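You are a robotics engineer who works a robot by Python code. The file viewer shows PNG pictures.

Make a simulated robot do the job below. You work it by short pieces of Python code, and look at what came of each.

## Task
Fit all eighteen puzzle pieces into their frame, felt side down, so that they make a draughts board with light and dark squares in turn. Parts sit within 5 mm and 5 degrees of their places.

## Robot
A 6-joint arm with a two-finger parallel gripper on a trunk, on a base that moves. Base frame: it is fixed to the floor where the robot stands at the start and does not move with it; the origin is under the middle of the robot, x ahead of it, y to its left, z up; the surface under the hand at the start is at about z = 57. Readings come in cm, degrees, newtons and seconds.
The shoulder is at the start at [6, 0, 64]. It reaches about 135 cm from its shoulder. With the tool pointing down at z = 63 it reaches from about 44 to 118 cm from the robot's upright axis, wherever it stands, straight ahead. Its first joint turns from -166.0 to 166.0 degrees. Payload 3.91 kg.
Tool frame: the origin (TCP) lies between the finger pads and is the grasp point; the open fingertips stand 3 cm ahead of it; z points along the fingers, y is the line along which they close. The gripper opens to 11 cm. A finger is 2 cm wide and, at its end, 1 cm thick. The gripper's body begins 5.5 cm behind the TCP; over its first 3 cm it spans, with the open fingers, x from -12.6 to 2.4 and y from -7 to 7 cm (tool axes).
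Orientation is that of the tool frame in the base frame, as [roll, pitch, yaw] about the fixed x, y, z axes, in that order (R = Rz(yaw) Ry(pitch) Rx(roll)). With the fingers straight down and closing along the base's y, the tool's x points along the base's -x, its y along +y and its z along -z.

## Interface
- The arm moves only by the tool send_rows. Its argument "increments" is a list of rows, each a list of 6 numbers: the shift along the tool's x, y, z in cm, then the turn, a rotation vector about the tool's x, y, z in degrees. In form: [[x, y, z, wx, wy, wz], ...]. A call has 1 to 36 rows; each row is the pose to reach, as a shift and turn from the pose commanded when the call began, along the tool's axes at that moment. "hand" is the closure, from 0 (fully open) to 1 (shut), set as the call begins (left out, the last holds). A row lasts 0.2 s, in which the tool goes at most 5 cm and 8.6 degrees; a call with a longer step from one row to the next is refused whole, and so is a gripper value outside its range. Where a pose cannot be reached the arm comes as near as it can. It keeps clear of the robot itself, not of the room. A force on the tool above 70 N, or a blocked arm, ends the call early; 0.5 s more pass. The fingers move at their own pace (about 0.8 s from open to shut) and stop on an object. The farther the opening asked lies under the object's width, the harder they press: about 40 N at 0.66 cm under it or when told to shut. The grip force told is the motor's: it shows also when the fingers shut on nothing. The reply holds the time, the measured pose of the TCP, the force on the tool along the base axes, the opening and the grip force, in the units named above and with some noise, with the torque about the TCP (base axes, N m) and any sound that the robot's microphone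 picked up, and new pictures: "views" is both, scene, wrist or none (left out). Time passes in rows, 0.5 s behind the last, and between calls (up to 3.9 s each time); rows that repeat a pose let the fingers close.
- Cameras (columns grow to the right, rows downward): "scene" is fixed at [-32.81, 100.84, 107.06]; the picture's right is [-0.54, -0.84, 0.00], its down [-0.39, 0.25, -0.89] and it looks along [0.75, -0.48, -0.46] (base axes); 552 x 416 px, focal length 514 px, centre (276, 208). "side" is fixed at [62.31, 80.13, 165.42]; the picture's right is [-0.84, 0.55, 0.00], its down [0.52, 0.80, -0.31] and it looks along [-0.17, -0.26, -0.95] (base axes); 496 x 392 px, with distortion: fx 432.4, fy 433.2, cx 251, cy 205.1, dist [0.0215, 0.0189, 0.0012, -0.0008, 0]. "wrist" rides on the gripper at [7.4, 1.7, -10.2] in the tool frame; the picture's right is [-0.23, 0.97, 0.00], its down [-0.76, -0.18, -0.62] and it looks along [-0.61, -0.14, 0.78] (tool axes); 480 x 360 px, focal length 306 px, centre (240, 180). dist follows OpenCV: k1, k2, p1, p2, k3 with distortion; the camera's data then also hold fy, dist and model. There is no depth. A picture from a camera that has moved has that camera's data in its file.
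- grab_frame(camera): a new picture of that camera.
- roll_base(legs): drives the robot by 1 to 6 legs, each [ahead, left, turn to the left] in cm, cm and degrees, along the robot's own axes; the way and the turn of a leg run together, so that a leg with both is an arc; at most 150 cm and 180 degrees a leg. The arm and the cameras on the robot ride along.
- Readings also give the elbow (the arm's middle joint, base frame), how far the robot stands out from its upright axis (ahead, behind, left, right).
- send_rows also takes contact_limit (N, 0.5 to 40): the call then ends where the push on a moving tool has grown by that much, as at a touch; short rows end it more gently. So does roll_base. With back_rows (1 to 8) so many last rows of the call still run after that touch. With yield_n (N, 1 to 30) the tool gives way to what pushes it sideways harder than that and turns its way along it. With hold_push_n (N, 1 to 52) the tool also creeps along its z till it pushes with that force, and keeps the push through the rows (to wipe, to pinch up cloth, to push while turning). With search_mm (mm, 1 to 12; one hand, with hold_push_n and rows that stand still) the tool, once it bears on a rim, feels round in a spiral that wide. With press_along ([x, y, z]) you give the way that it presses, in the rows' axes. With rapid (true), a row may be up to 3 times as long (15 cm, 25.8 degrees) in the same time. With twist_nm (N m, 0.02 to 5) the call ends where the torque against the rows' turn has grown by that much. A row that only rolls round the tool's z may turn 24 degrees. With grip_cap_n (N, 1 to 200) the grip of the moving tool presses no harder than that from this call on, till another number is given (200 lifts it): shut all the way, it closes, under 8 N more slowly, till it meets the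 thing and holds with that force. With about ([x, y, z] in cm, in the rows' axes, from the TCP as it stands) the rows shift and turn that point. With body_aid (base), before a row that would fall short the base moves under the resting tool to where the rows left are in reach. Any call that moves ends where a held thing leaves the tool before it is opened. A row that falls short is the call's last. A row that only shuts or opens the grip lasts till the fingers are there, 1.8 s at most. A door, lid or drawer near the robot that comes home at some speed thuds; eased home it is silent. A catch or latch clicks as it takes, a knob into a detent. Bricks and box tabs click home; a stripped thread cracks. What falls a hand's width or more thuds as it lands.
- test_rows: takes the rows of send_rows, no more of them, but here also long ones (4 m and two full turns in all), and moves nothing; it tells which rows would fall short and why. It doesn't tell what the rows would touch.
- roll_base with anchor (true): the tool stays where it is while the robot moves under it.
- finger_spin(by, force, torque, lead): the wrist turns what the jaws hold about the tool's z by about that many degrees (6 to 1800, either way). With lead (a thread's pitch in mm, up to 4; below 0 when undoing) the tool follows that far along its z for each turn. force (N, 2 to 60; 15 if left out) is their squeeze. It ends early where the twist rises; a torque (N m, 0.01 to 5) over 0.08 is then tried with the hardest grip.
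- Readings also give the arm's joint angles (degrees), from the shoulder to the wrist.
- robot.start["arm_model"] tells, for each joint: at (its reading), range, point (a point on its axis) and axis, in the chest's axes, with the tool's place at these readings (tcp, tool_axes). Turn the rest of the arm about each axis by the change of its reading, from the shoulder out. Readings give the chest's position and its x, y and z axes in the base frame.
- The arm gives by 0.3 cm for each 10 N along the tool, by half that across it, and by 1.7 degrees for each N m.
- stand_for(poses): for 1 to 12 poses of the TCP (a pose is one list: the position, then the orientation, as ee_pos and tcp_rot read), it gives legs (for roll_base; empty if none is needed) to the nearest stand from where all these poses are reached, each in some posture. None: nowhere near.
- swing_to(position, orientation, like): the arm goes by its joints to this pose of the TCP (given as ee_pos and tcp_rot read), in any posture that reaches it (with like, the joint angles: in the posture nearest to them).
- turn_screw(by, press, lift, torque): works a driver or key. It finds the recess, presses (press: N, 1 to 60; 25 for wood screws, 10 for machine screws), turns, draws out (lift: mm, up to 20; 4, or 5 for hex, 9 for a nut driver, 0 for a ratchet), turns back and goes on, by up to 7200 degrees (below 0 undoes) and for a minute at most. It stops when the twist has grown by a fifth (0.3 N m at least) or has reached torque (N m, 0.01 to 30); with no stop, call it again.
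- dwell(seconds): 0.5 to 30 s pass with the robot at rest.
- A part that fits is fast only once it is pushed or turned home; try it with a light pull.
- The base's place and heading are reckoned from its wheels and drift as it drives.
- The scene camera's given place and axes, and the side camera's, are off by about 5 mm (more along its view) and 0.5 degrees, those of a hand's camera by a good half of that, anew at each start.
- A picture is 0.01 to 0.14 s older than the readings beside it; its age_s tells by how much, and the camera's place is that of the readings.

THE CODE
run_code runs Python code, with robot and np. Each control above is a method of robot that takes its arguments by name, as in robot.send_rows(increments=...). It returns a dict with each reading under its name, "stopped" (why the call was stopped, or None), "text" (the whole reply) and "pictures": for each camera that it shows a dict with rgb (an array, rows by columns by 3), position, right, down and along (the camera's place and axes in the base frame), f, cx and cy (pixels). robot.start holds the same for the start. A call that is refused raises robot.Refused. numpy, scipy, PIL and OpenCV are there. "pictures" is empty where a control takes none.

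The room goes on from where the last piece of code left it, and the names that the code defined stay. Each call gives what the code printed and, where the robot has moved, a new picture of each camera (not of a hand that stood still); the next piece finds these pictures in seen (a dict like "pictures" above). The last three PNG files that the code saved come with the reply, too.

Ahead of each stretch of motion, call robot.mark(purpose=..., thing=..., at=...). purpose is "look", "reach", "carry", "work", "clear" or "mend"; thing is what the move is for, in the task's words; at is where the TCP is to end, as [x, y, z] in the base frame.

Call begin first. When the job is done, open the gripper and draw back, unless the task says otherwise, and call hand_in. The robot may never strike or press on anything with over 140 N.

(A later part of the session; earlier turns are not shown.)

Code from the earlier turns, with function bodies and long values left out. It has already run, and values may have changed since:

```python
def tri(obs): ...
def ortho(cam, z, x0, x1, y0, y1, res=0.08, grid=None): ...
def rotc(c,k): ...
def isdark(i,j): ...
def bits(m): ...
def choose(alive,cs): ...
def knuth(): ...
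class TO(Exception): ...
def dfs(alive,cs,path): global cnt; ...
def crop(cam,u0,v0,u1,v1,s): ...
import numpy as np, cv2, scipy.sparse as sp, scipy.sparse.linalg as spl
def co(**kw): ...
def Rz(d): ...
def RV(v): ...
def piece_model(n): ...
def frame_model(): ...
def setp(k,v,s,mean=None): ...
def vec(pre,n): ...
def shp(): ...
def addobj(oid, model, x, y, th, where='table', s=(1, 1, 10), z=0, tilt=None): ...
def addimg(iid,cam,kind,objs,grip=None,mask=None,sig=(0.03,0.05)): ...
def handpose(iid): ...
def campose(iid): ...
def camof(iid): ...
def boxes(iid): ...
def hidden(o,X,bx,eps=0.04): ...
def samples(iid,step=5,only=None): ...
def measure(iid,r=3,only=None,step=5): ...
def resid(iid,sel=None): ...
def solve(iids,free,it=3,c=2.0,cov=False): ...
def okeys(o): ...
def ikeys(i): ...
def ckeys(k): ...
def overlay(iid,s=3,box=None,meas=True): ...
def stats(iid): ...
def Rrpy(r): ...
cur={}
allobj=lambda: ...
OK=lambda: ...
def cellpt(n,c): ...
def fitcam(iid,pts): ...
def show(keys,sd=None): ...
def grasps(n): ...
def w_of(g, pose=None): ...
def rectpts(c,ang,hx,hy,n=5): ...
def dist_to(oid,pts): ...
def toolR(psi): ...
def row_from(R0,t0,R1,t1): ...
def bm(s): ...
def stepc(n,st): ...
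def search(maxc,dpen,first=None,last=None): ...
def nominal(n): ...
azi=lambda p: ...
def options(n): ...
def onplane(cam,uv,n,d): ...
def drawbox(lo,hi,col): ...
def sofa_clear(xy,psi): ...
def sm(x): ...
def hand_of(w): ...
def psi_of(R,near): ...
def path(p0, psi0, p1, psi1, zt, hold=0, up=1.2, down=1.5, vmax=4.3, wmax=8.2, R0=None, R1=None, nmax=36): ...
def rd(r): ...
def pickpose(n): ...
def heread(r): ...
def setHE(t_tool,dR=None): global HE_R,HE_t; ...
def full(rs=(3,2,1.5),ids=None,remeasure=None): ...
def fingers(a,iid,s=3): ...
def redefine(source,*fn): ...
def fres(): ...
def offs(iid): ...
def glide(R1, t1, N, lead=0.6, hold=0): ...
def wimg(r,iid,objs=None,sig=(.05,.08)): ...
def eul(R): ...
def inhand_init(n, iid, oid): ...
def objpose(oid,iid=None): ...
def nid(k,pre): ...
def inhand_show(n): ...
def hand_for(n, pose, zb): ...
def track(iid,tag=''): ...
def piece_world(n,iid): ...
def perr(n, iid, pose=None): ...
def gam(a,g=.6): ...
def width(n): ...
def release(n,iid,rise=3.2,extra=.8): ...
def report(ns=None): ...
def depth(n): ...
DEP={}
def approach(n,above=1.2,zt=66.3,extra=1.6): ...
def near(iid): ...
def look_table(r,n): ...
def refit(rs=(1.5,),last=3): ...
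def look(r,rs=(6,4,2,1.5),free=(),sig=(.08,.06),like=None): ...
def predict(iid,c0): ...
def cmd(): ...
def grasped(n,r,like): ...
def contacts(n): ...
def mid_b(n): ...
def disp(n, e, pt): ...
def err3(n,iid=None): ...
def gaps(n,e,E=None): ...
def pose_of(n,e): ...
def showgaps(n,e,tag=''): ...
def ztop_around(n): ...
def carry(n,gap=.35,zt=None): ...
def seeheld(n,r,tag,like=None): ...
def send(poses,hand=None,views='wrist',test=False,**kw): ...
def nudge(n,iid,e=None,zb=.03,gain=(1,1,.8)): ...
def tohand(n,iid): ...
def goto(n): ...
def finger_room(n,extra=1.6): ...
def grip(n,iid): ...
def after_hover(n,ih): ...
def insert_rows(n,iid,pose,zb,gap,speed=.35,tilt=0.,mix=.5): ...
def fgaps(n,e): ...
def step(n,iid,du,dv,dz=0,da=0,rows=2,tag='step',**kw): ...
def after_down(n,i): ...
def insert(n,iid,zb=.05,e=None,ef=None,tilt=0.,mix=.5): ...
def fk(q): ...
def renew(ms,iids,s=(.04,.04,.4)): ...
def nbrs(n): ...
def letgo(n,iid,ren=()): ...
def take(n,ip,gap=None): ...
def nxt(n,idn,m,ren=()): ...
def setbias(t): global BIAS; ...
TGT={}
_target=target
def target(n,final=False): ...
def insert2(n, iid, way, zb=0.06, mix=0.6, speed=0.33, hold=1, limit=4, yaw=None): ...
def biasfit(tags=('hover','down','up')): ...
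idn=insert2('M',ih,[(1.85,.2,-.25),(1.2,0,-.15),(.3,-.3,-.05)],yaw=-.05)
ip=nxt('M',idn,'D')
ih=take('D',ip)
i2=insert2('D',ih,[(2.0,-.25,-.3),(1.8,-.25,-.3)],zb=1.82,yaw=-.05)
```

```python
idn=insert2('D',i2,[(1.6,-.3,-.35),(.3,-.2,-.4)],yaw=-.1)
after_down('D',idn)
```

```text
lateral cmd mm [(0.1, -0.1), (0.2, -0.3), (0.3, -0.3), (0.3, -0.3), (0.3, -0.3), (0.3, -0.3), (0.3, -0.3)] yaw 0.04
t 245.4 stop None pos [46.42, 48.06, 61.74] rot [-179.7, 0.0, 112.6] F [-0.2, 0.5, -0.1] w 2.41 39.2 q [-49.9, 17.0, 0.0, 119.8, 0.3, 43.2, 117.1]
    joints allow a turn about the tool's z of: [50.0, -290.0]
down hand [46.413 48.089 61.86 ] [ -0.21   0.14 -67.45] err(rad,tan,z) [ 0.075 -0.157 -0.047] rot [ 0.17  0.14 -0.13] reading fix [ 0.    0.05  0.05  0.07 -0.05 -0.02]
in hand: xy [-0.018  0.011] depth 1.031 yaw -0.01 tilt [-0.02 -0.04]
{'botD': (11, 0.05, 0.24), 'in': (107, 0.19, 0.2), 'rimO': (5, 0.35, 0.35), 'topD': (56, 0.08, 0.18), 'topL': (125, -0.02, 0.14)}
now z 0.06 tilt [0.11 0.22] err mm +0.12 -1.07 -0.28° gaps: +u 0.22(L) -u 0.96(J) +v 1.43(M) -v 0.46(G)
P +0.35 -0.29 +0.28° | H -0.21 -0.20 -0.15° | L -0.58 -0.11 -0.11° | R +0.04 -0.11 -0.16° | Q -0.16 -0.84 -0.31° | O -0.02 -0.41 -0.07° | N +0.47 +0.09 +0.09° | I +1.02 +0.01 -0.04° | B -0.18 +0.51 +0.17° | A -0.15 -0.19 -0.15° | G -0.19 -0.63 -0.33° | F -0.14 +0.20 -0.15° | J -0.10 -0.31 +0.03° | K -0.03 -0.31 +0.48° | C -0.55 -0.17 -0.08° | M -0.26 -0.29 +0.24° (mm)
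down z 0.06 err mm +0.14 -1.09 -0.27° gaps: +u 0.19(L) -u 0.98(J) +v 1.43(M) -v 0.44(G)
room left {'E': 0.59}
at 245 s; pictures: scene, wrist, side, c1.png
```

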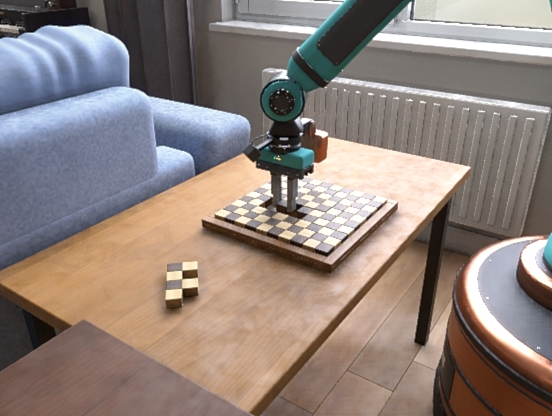

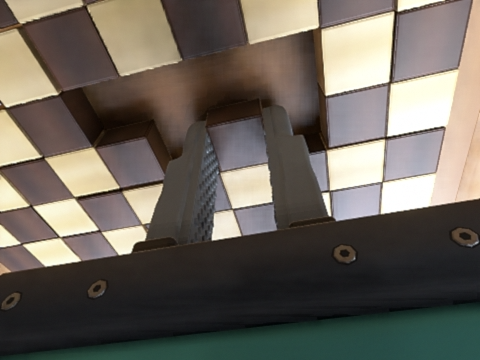

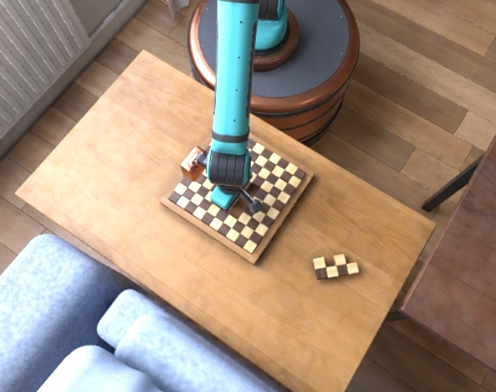

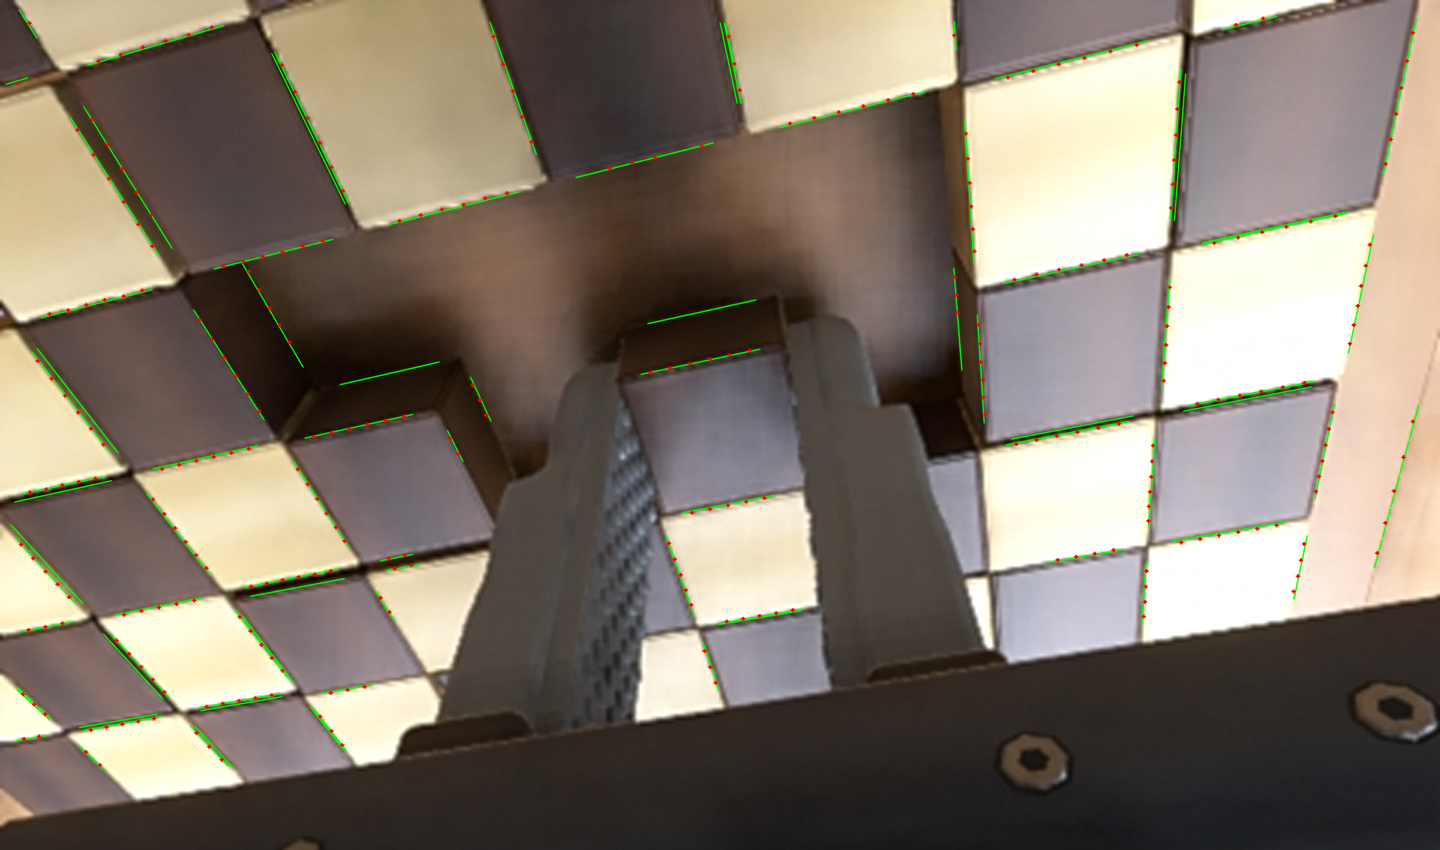

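```python
DEP['E']=0.55
ip=nxt('D',idn,'E')
print(_target('E'),_target('E',final=True)); showgaps('E',_target('E'),'entry')
```

```text
t 247.4 stop None pos [46.28, 47.92, 64.98] rot [-179.6, 0.0, 112.6] F [-0.8, 0.0, 0.0] w 3.31 0.0 q [-50.0, 14.9, 0.0, 118.7, 0.3, 46.4, 117.2]
    joints allow a turn about the tool's z of: [50.0, -290.0]
up hand [46.317 48.058 64.991] [ -0.25   0.21 -67.47] err(rad,tan,z) [-0.011 -0.104 -0.115] rot [ 0.25  0.15 -0.15] reading fix [-0.04  0.   -0.02 -0.   -0.03 -0.  ]
{'botD': (11, 0.23, 0.23), 'in': (117, 0.1, 0.11), 'rimO': (25, 0.49, 0.49), 'topD': (74, 0.11, 0.2), 'topL': (183, -0.05, 0.1)}
P +0.36 -0.30 +0.29° | H -0.20 -0.25 -0.08° | L -0.57 -0.10 -0.11° | R +0.06 -0.10 -0.16° | Q -0.15 -0.83 -0.30° | O -0.01 -0.40 -0.07° | N +0.48 +0.11 +0.09° | I +1.02 +0.02 -0.03° | B -0.18 +0.52 +0.17° | A -0.15 -0.19 -0.15° | G -0.19 -0.63 -0.33° | F -0.14 +0.20 -0.15° | J -0.10 -0.31 +0.03° | K -0.02 -0.31 +0.47° | C -0.55 -0.17 -0.07° | M -0.26 -0.29 +0.25° | D +0.17 -1.46 +0.17° (mm)
12 every row is in reach sofa 19.3
t 249.9 stop None pos [35.93, 77.06, 62.89] rot [-179.9, 0.1, 156.0] F [0.5, 0.0, 0.0] w 4.08 0.1 q [-68.8, 31.7, 0.0, 94.0, -0.2, 54.1, 92.9]
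    joints allow a turn about the tool's z of: [80.0, -260.0]
{'in': (29, 0.17, 0.17), 'rimO': (1, 0.58, 0.58), 'rimOb': (3, -2.06, 2.06), 'topD': (6, 0.34, 0.34), 'topL': (40, -0.02, 0.16)}
pre hand [35.968 77.011 62.841] [ -0.14  -0.15 -23.98] err(rad,tan,z) [ 0.012 -0.104  0.01 ] rot [-0.14  0.15  0.02] reading fix [ 0.03  0.13  0.04  0.01 -0.01 -0.01]
moved [-0.   -0.01  0.  ]
(np.float64(14.268298407711582), 'frame')
[-0.00244277 -0.00951873  0.02941251] [-0.00191378 -0.00856975  0.0165574 ]
entry err mm -0.02 -0.10 +0.03° gaps: +u 0.87(R) -u 0.76(D) +v 0.92(R) -v 0.83(L)
at 250 s; pictures: scene, wrist, side, c1.png
```

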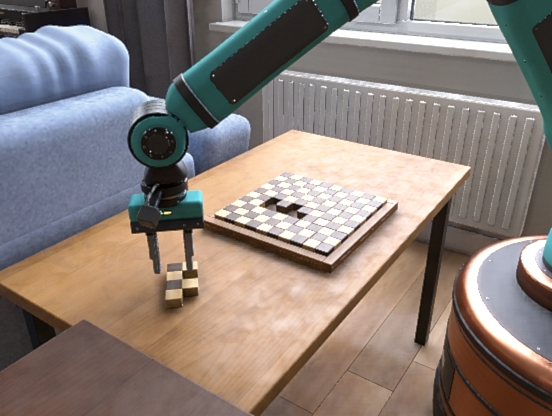

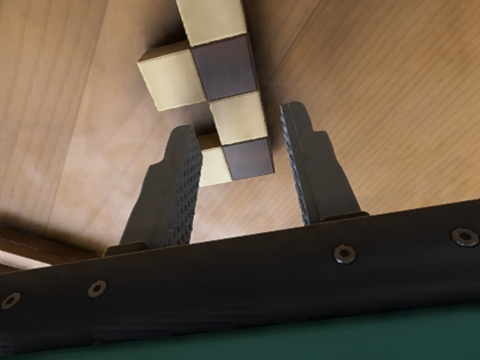

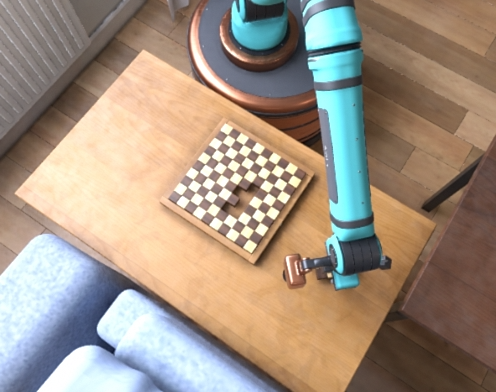

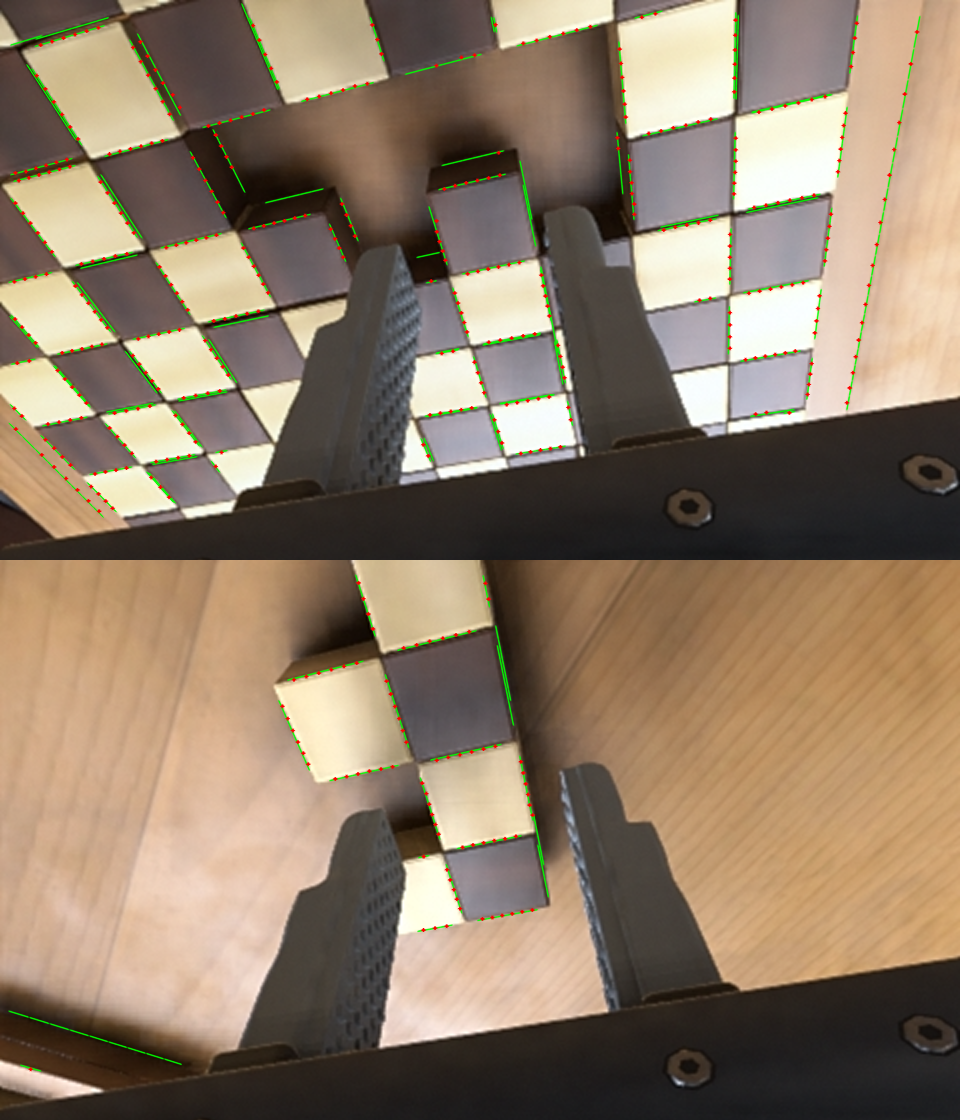

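```python
TGT['E']=(0.0,0.01,0.0)
ih=take('E',ip,gap=.45)
```

```text
finger room (np.float64(14.268298407711582), 'frame')
t 251.2 stop None pos [35.88, 76.97, 61.03] rot [-180.0, 0.1, 156.0] F [0.6, -0.8, 0.5] w 4.08 0.1 q [-68.8, 32.6, 0.0, 94.7, -0.1, 52.5, 92.9]
    joints allow a turn about the tool's z of: [80.0, -260.0]
t 252.3 stop None pos [35.81, 76.86, 61.11] rot [-179.8, 0.0, 156.0] F [0.1, -0.3, 0.2] w 2.41 39.1 q [-68.9, 32.6, 0.0, 94.7, -0.1, 52.7, 93.0]
    mean force: [0.01, 0.06, 0.06]
    joints allow a turn about the tool's z of: [80.0, -260.0]
in hand: xy [-0.061 -0.024] depth 0.567 yaw -0.11 tilt [0.1  0.05]
grip hand [35.846 76.908 61.064] [ -0.1   -0.05 -24.07] err(rad,tan,z) [-0.094 -0.106 -0.031] rot [-0.05  0.1  -0.05] reading fix [ 0.01  0.01 -0.02 -0.    0.   -0.  ]
{'in': (28, 0.21, 0.21), 'rimOb': (1, 1.12, 1.12), 'topD': (5, 0.22, 0.22), 'topL': (26, 0.06, 0.17)}
bias [ 0.083 -0.071 -0.053]
target err mm +0.00 +0.10 +0.00° gaps: +u 0.86(R) -u 0.77(D) +v 0.75(R) -v 1.01(L)
15 every row is in reach sofa 18.2
t 255.5 stop None pos [45.53, 50.53, 64.24] rot [179.8, 0.0, -157.2] F [0.8, 0.2, -2.1] w 2.41 39.1 q [-52.1, 16.3, 0.0, 117.4, 0.0, 46.1, 29.2]
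    joints allow a turn about the tool's z of: [140.0, -200.0]
hover hand [45.455 50.558 64.357] [ 0.12  0.03 22.82] err(rad,tan,z) [ 0.053 -0.217 -0.064] rot [ 0.23 -0.03 -0.11] reading fix [-0.13 -0.    0.03 -0.07 -0.01  0.01]
in hand: xy [-0.064 -0.022] depth 0.564 yaw -0.09 tilt [0.08 0.12]
{'in': (156, 0.15, 0.16), 'rimO': (20, -0.25, 0.3), 'topD': (33, 0.23, 0.28), 'topL': (205, 0.02, 0.16)}
now z 2.09 tilt [0.19 0.16] err mm +0.33 -1.13 -0.09° gaps: +u 0.57(R) -u 1.06(D) +v 1.96(I) -v -0.25(L)
P +0.36 -0.31 +0.29° | H -0.19 -0.28 +0.03° | L -0.56 -0.11 -0.11° | R +0.07 -0.10 -0.17° | Q -0.13 -0.82 -0.32° | O +0.02 -0.40 -0.08° | N +0.49 +0.08 +0.10° | I +1.02 +0.02 -0.03° | B -0.18 +0.51 +0.17° | A -0.16 -0.23 -0.16° | G -0.19 -0.66 -0.33° | F -0.14 +0.17 -0.16° | J -0.10 -0.33 +0.03° | K -0.03 -0.32 +0.47° | C -0.55 -0.18 -0.07° | M -0.25 -0.30 +0.26° | D +0.15 -1.16 -0.22° (mm)
in hand: xy [-0.064 -0.022] depth 0.564 yaw -0.09 tilt [0.08 0.12]
hover err mm +0.32 -1.12 -0.11° gaps: +u 0.60(R) -u 0.91(D) +v 1.93(I) -v -0.24(L)
at 255 s; pictures: scene, wrist, side, c1.png
```

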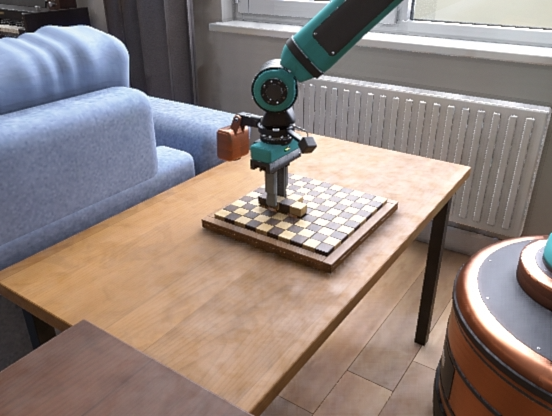

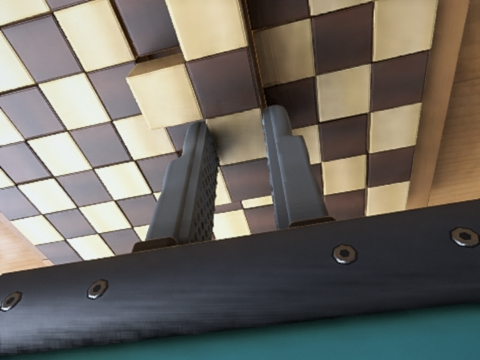

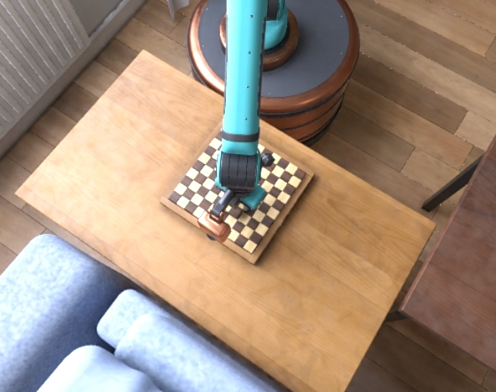

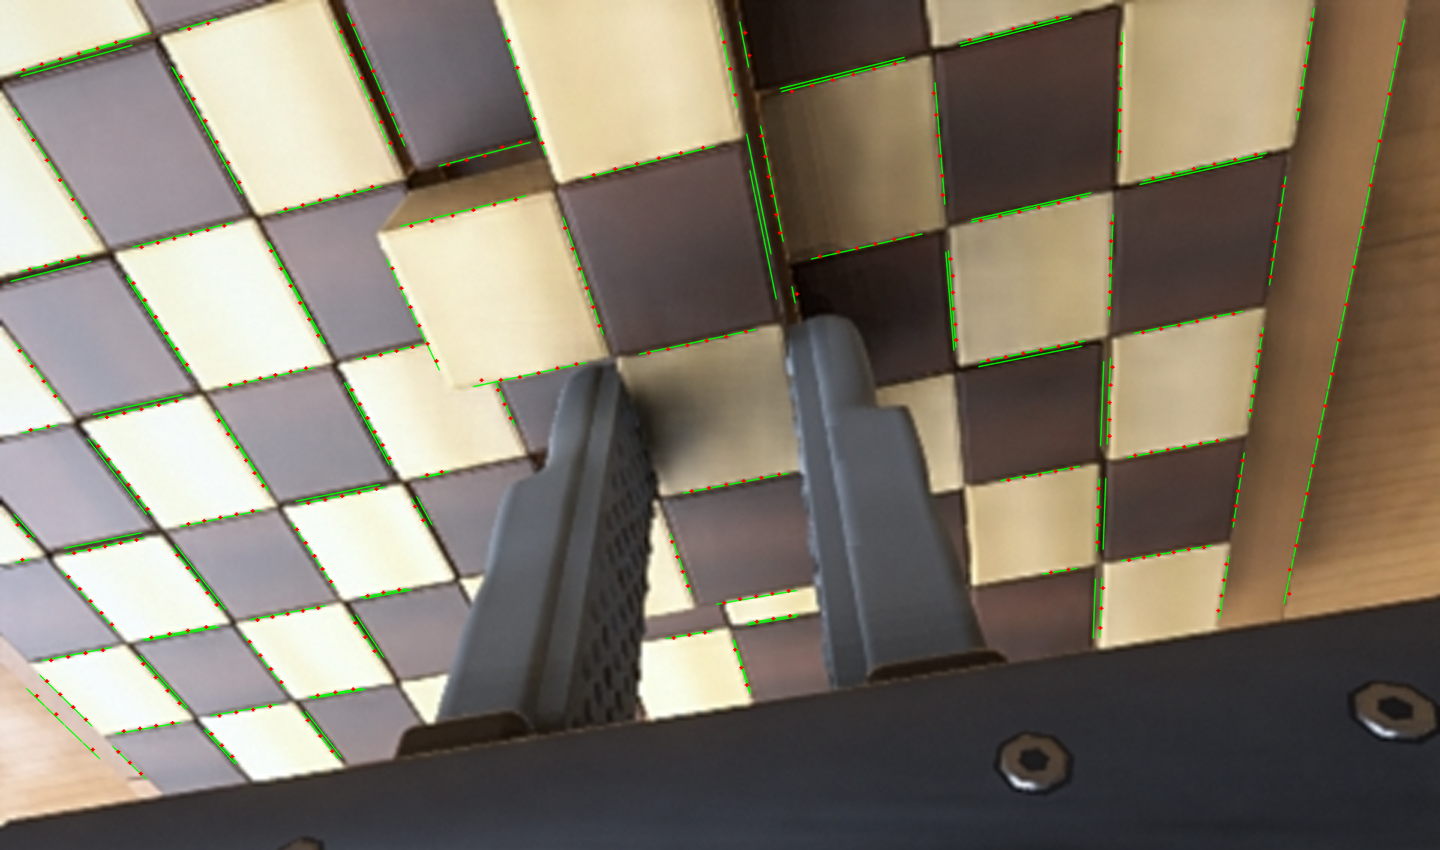

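```python
i2=insert2('E',ih,[(1.97,.1,-.05),(1.8,.1,-.05)],zb=1.82,yaw=0,mix=.5)
sd=refit(); showgaps('E',err3('E',i2),'z %.2f'%perr('E',i2)[0][2])
```

```text
lateral cmd mm [(-0.0, 0.2), (-0.0, 0.4), (-0.0, 0.4)] yaw 0.01
t 256.4 stop None pos [45.37, 50.66, 64.11] rot [179.8, 0.0, -157.2] F [-0.6, 0.1, -1.0] w 2.41 38.9 q [-52.2, 16.4, 0.0, 117.5, 0.0, 45.9, 29.4]
    joints allow a turn about the tool's z of: [140.0, -200.0]
down hand [45.35  50.69  64.138] [ 0.07  0.06 22.78] err(rad,tan,z) [ 0.075 -0.087 -0.011] rot [ 0.2   0.01 -0.16] reading fix [-0.   -0.03  0.02  0.07  0.    0.03]
in hand: xy [-0.064 -0.022] depth 0.564 yaw -0.10 tilt [0.08 0.13]
{'in': (154, 0.14, 0.16), 'rimO': (19, -0.11, 0.17), 'topD': (29, 0.32, 0.33), 'topL': (198, 0.02, 0.12)}
now z 1.87 tilt [0.15 0.19] err mm -0.14 +0.46 -0.14° gaps: +u 1.08(R) -u 0.45(D) +v 0.32(I) -v 1.31(L)
z 1.87 err mm -0.15 +0.46 -0.15° gaps: +u 1.09(R) -u 0.42(D) +v 0.32(I) -v 1.31(L)
at 256 s; pictures: scene, wrist, side, c1.png
```

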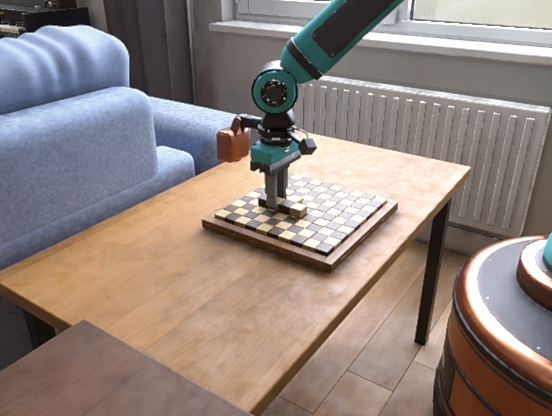

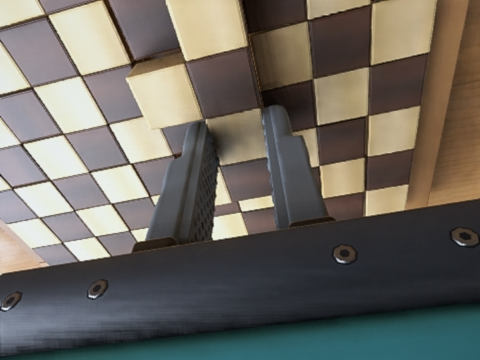

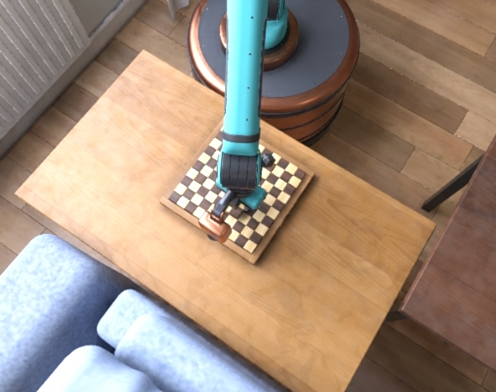

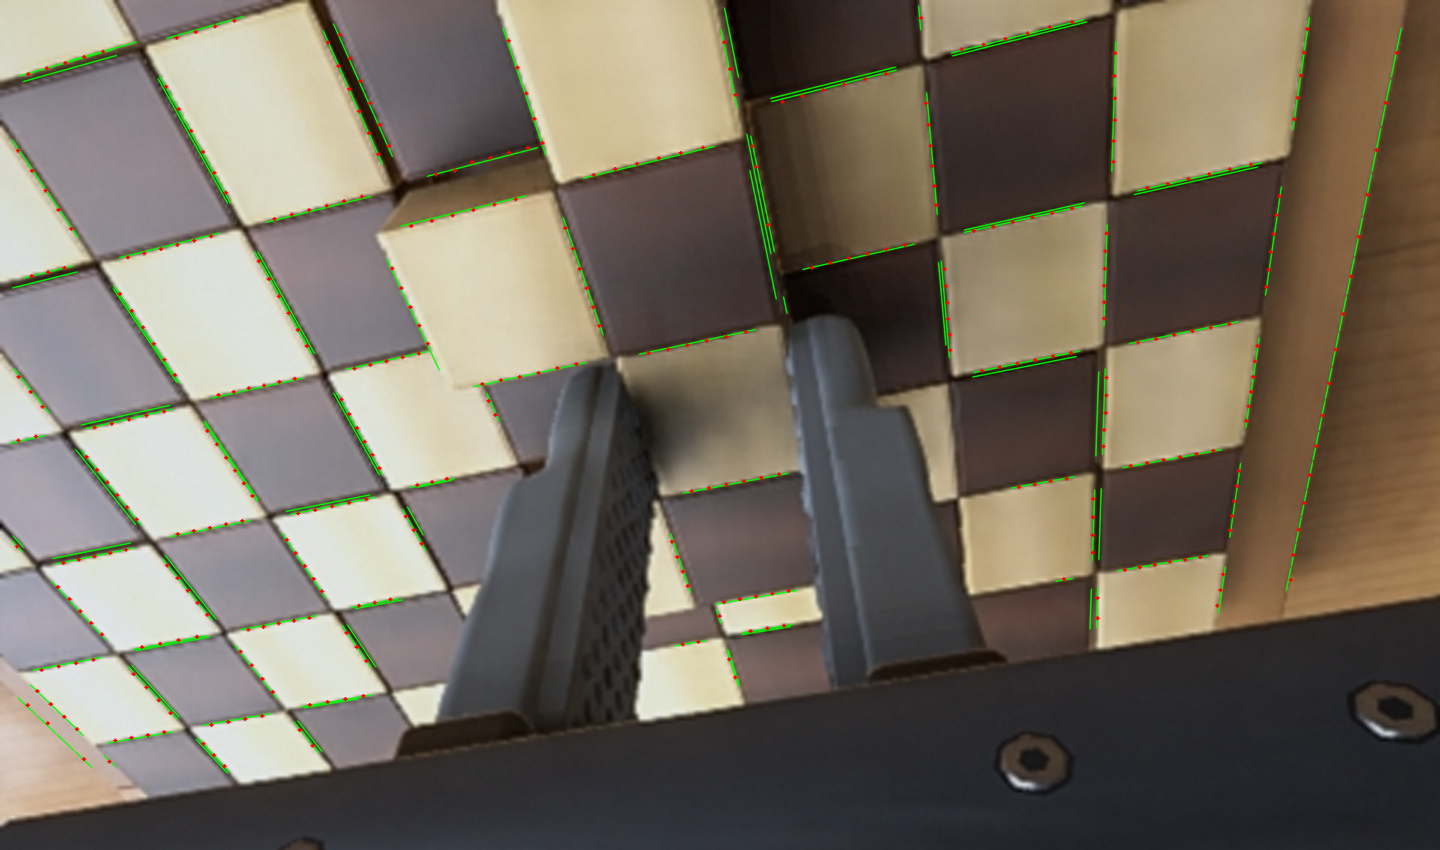

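```python
idn=insert2('E',i2,[(1.65,0.0,.2),(.7,0.05,.1)],zb=.67,yaw=-.05,speed=.3)
after_down('E',idn)
```

```text
lateral cmd mm [(0.1, -0.2), (0.2, -0.4), (0.2, -0.4), (0.2, -0.4), (0.2, -0.4)] yaw -0.00
t 257.8 stop None pos [45.45, 50.54, 62.93] rot [179.8, 0.0, -157.2] F [-0.6, 0.6, 0.6] w 2.41 39.5 q [-52.1, 17.1, 0.0, 117.9, 0.0, 44.7, 29.3]
    joints allow a turn about the tool's z of: [140.0, -200.0]
down hand [45.39  50.603 63.008] [ 0.09  0.04 22.76] err(rad,tan,z) [ 0.036 -0.123  0.032] rot [ 0.21 -0.01 -0.18] reading fix [ 0.03  0.09 -0.    0.03  0.06  0.05]
in hand: xy [-0.064 -0.021] depth 0.565 yaw -0.10 tilt [0.07 0.11]
{'in': (149, 0.1, 0.14), 'rimO': (13, -0.14, 0.16), 'topD': (27, 0.34, 0.34), 'topL': (187, 0.02, 0.1)}
now z 0.74 tilt [0.15 0.16] err mm -0.10 -0.48 -0.16° gaps: +u 1.06(R) -u 0.47(D) +v 1.24(I) -v 0.36(L)
P +0.36 -0.35 +0.29° | H -0.17 -0.32 +0.10° | L -0.55 -0.12 -0.12° | R +0.09 -0.10 -0.17° | Q -0.10 -0.81 -0.33° | O +0.04 -0.39 -0.10° | N +0.49 +0.08 +0.10° | I +1.02 +0.03 -0.03° | B -0.19 +0.52 +0.17° | A -0.16 -0.27 -0.17° | G -0.18 -0.68 -0.33° | F -0.14 +0.15 -0.16° | J -0.11 -0.35 +0.03° | K -0.04 -0.33 +0.47° | C -0.56 -0.18 -0.06° | M -0.26 -0.29 +0.26° | D +0.15 -1.13 -0.25° (mm)
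down z 0.74 err mm -0.12 -0.49 -0.17° gaps: +u 1.08(R) -u 0.45(D) +v 1.25(I) -v 0.34(L)
room left {}
at 258 s; pictures: scene, wrist, side, c1.png
```

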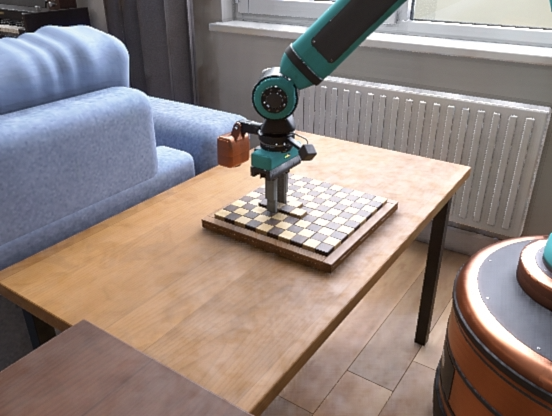

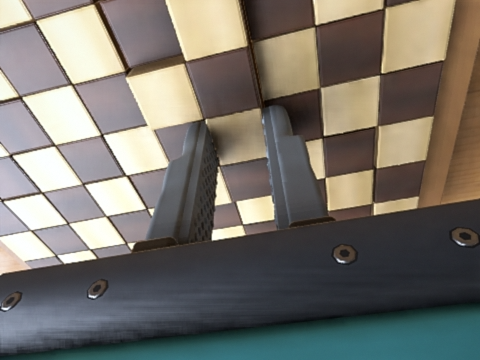

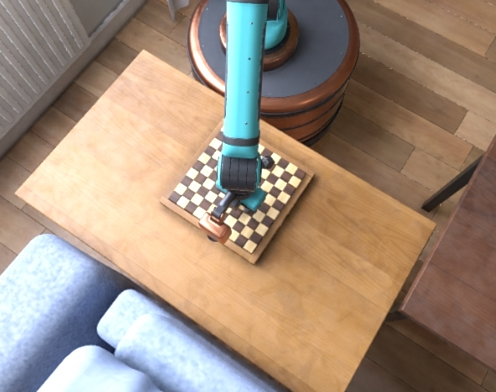

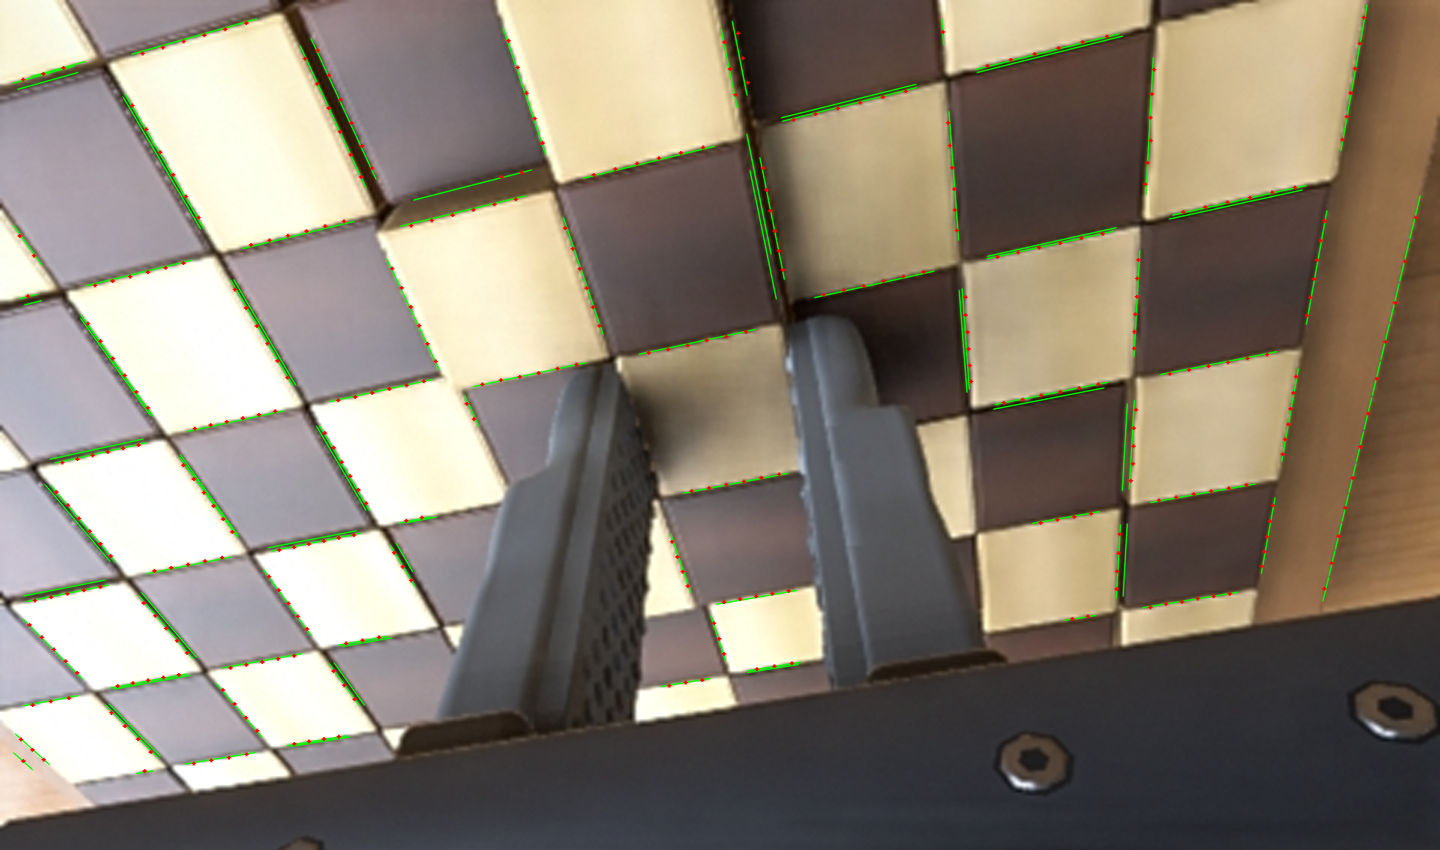

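```python
iu=letgo('E',idn)
print(perr('E',iu))
```

```text
t 259.9 stop None pos [45.38, 50.58, 66.12] rot [179.9, -0.1, -157.2] F [1.1, -1.3, -0.1] w 3.31 0.1 q [-52.1, 15.2, 0.0, 116.7, 0.0, 48.0, 29.4]
    joints allow a turn about the tool's z of: [140.0, -200.0]
up hand [45.388 50.596 66.128] [ 0.08  0.03 22.77] err(rad,tan,z) [ 0.029 -0.126 -0.048] rot [ 0.2  -0.01 -0.17] reading fix [-0.   -0.04  0.07  0.03 -0.04  0.04]
{'in': (160, 0.08, 0.15), 'rimO': (37, -0.07, 0.15), 'topD': (28, 0.16, 0.17), 'topL': (215, -0.06, 0.13)}
P +0.36 -0.35 +0.29° | H -0.17 -0.33 +0.11° | L -0.55 -0.13 -0.12° | R +0.09 -0.11 -0.18° | Q -0.10 -0.81 -0.35° | O +0.05 -0.39 -0.12° | N +0.51 +0.09 +0.08° | I +1.03 +0.03 -0.03° | B -0.19 +0.52 +0.17° | A -0.16 -0.30 -0.18° | G -0.17 -0.69 -0.33° | F -0.13 +0.14 -0.16° | J -0.11 -0.36 +0.03° | K -0.04 -0.33 +0.47° | C -0.55 -0.18 -0.07° | M -0.25 -0.29 +0.26° | D +0.18 -1.08 -0.24° | E -0.11 -0.48 -0.25° (mm)
(array([-0.010669  , -0.04752664,  0.        ]), array([ 0.        ,  0.        , -0.24608656]))
at 260 s; pictures: scene, wrist, side, c2.png
```

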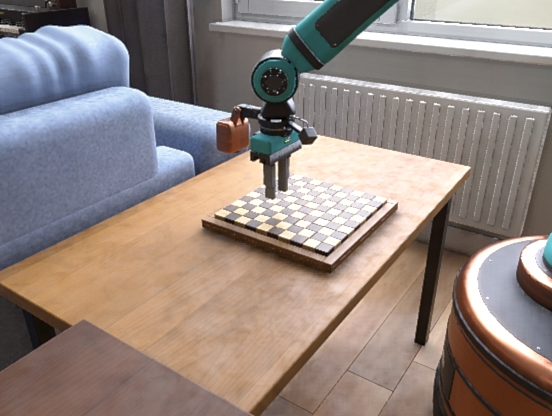

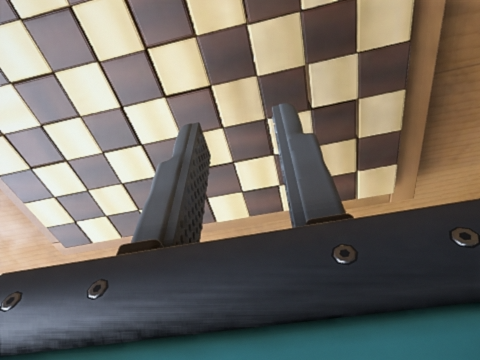

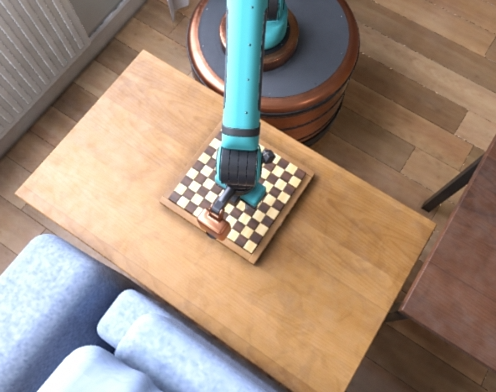

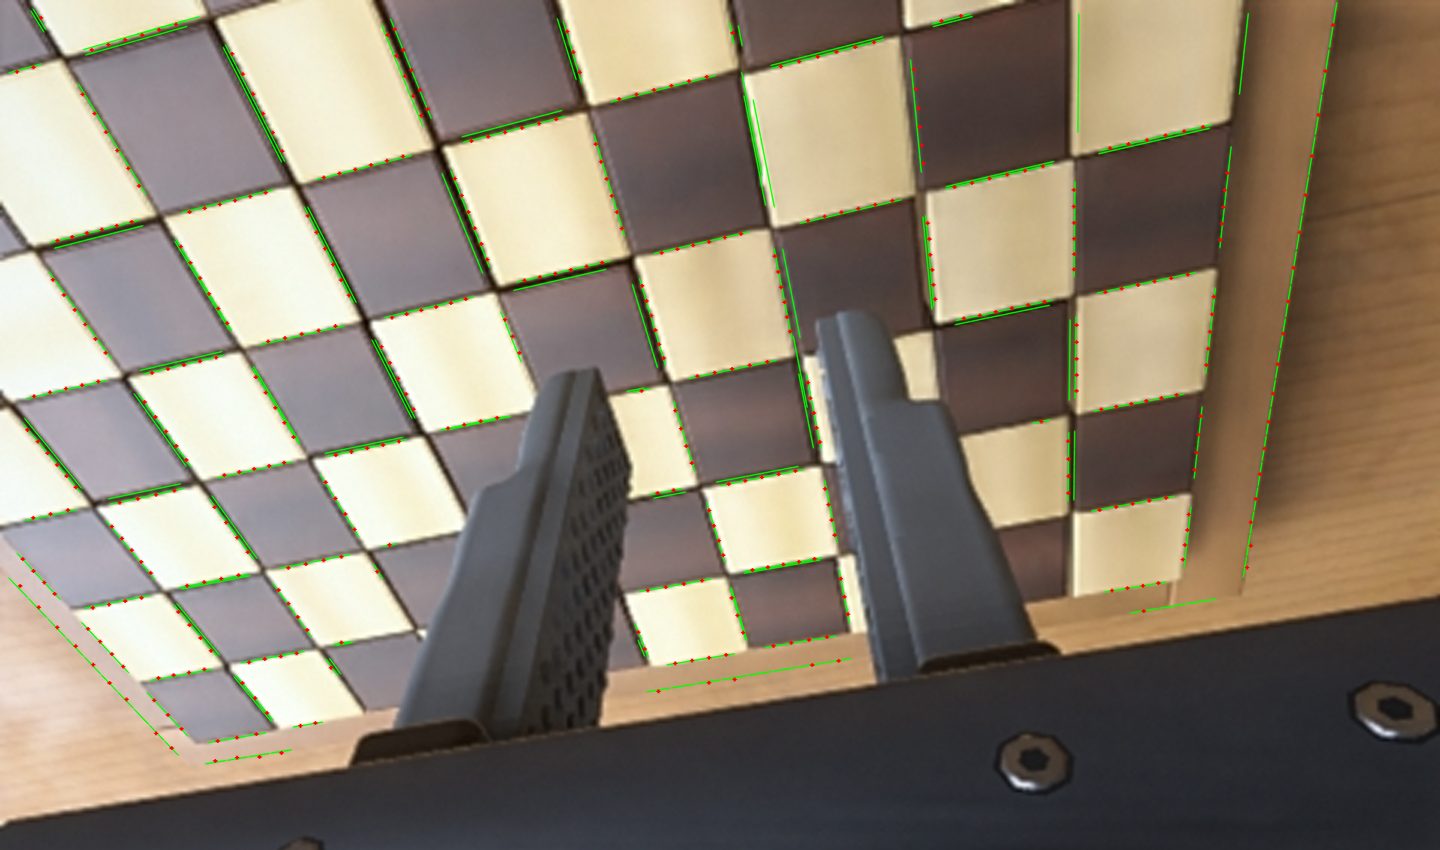

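```python
c0=cmd(); p0=c0[1].copy(); p1=np.array([54.,16.,84.])
ctrl=p0+[0,0,17.]
s=np.linspace(0,1,15)[1:]; s=s*s*(3-2*s)*.6+.4*s
pp=[(c0[0],(1-x)**2*p0+2*x*(1-x)*ctrl+x*x*p1) for x in s]
print(np.round([np.linalg.norm(b[1]-a[1]) for a,b in zip([c0]+pp,pp)],1))
tx=send(pp,test=True); print(tx)
assert tx.startswith('every')
robot.mark(purpose='clear',thing='finished draughts board',at=[float(x) for x in p1])
r=send(pp,hand=0.0,views='both'); rd(r)
```

```text
[1.2 1.7 2.1 2.4 2.7 3.1 3.5 3.9 4.3 4.5 4.5 4.2 3.6 2.6]
every row is in reach
t 263.1 stop None pos [54.07, 15.91, 83.91] rot [179.8, 0.1, -157.2] F [0.0, -0.2, 0.5] w 11.03 0.0 q [-18.3, -5.6, 0.0, 120.5, 0.1, 64.9, -4.5]
    joints allow a turn about the tool's z of: [170.0, -160.0]
at 263 s; pictures: scene, wrist, side
```

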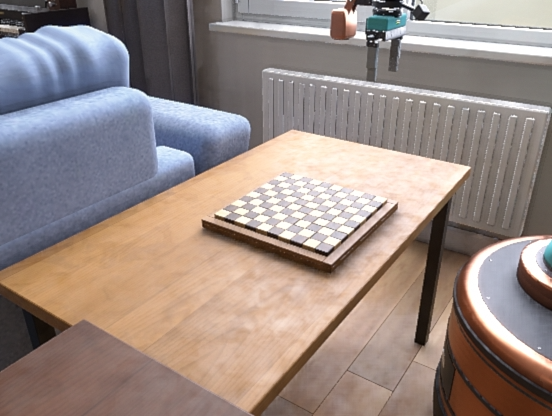

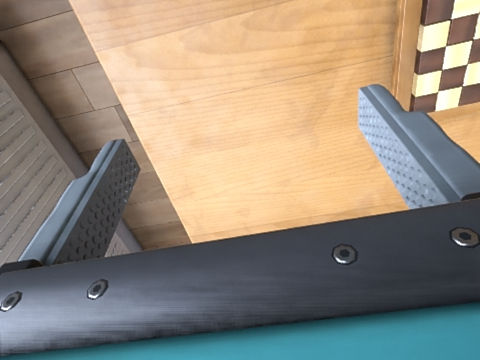

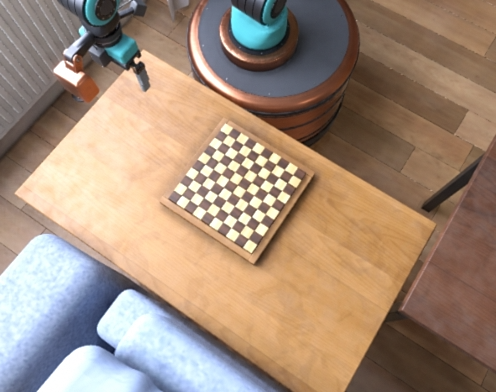

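```python
from PIL import Image
import cv2
def avg(cam,n=8): return np.mean([robot.grab_frame(camera=cam)['pictures'][cam]['rgb'].astype(float) for _ in range(n)],0)
try:
    a=avg('side'); b=avg('scene')
except Exception as e:
    print('avg',e); a=seen['side']['rgb'].astype(float); b=seen['scene']['rgb'].astype(float)
A=cv2.resize(a[110:275,150:325],None,fx=5,fy=5,interpolation=cv2.INTER_CUBIC).clip(0,255).astype(np.uint8)
B=cv2.resize(b[160:285,190:410],None,fx=5,fy=5,interpolation=cv2.INTER_CUBIC).clip(0,255).astype(np.uint8)
Image.fromarray(A).save('f1.png'); Image.fromarray(B).save('f2.png')
# re-measure the neighbours of E in the last close wrist picture
renew(['N','D','I','O','R','M','L'],[iu],s=(.15,.15,1.))
for r_ in (4,3,2,1.5):
    measure(iu,r_); solve([iu],ikeys(iu)+sum([okeys(cur[m]) for m in ['N','D','I','O','R','M','L','E']],[]))
print(stats(iu)); report()
Image.fromarray(np.asarray(overlay(iu,3)[:850]).astype(np.uint8)).save('f3.png')
```

```text
{'in': (165, 0.09, 0.11), 'rimO': (37, -0.09, 0.19), 'topD': (26, 0.12, 0.12), 'topL': (225, -0.04, 0.11)}
P +0.36 -0.35 +0.29° | H -0.17 -0.33 +0.11° | L -0.55 -0.13 -0.12° | R +0.06 -0.17 -0.18° | Q -0.10 -0.81 -0.35° | O +0.14 -0.35 -0.30° | N +0.64 -0.94 -0.14° | I +1.12 +0.03 -0.03° | B -0.19 +0.52 +0.17° | A -0.16 -0.30 -0.18° | G -0.17 -0.69 -0.33° | F -0.13 +0.14 -0.16° | J -0.11 -0.36 +0.03° | K -0.04 -0.33 +0.47° | C -0.55 -0.18 -0.07° | M -0.40 -1.17 +0.07° | D +0.31 -0.57 -0.02° | E -0.04 -0.36 -0.29° (mm)
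at 263 s; pictures: f1.png, f2.png, f3.png
```

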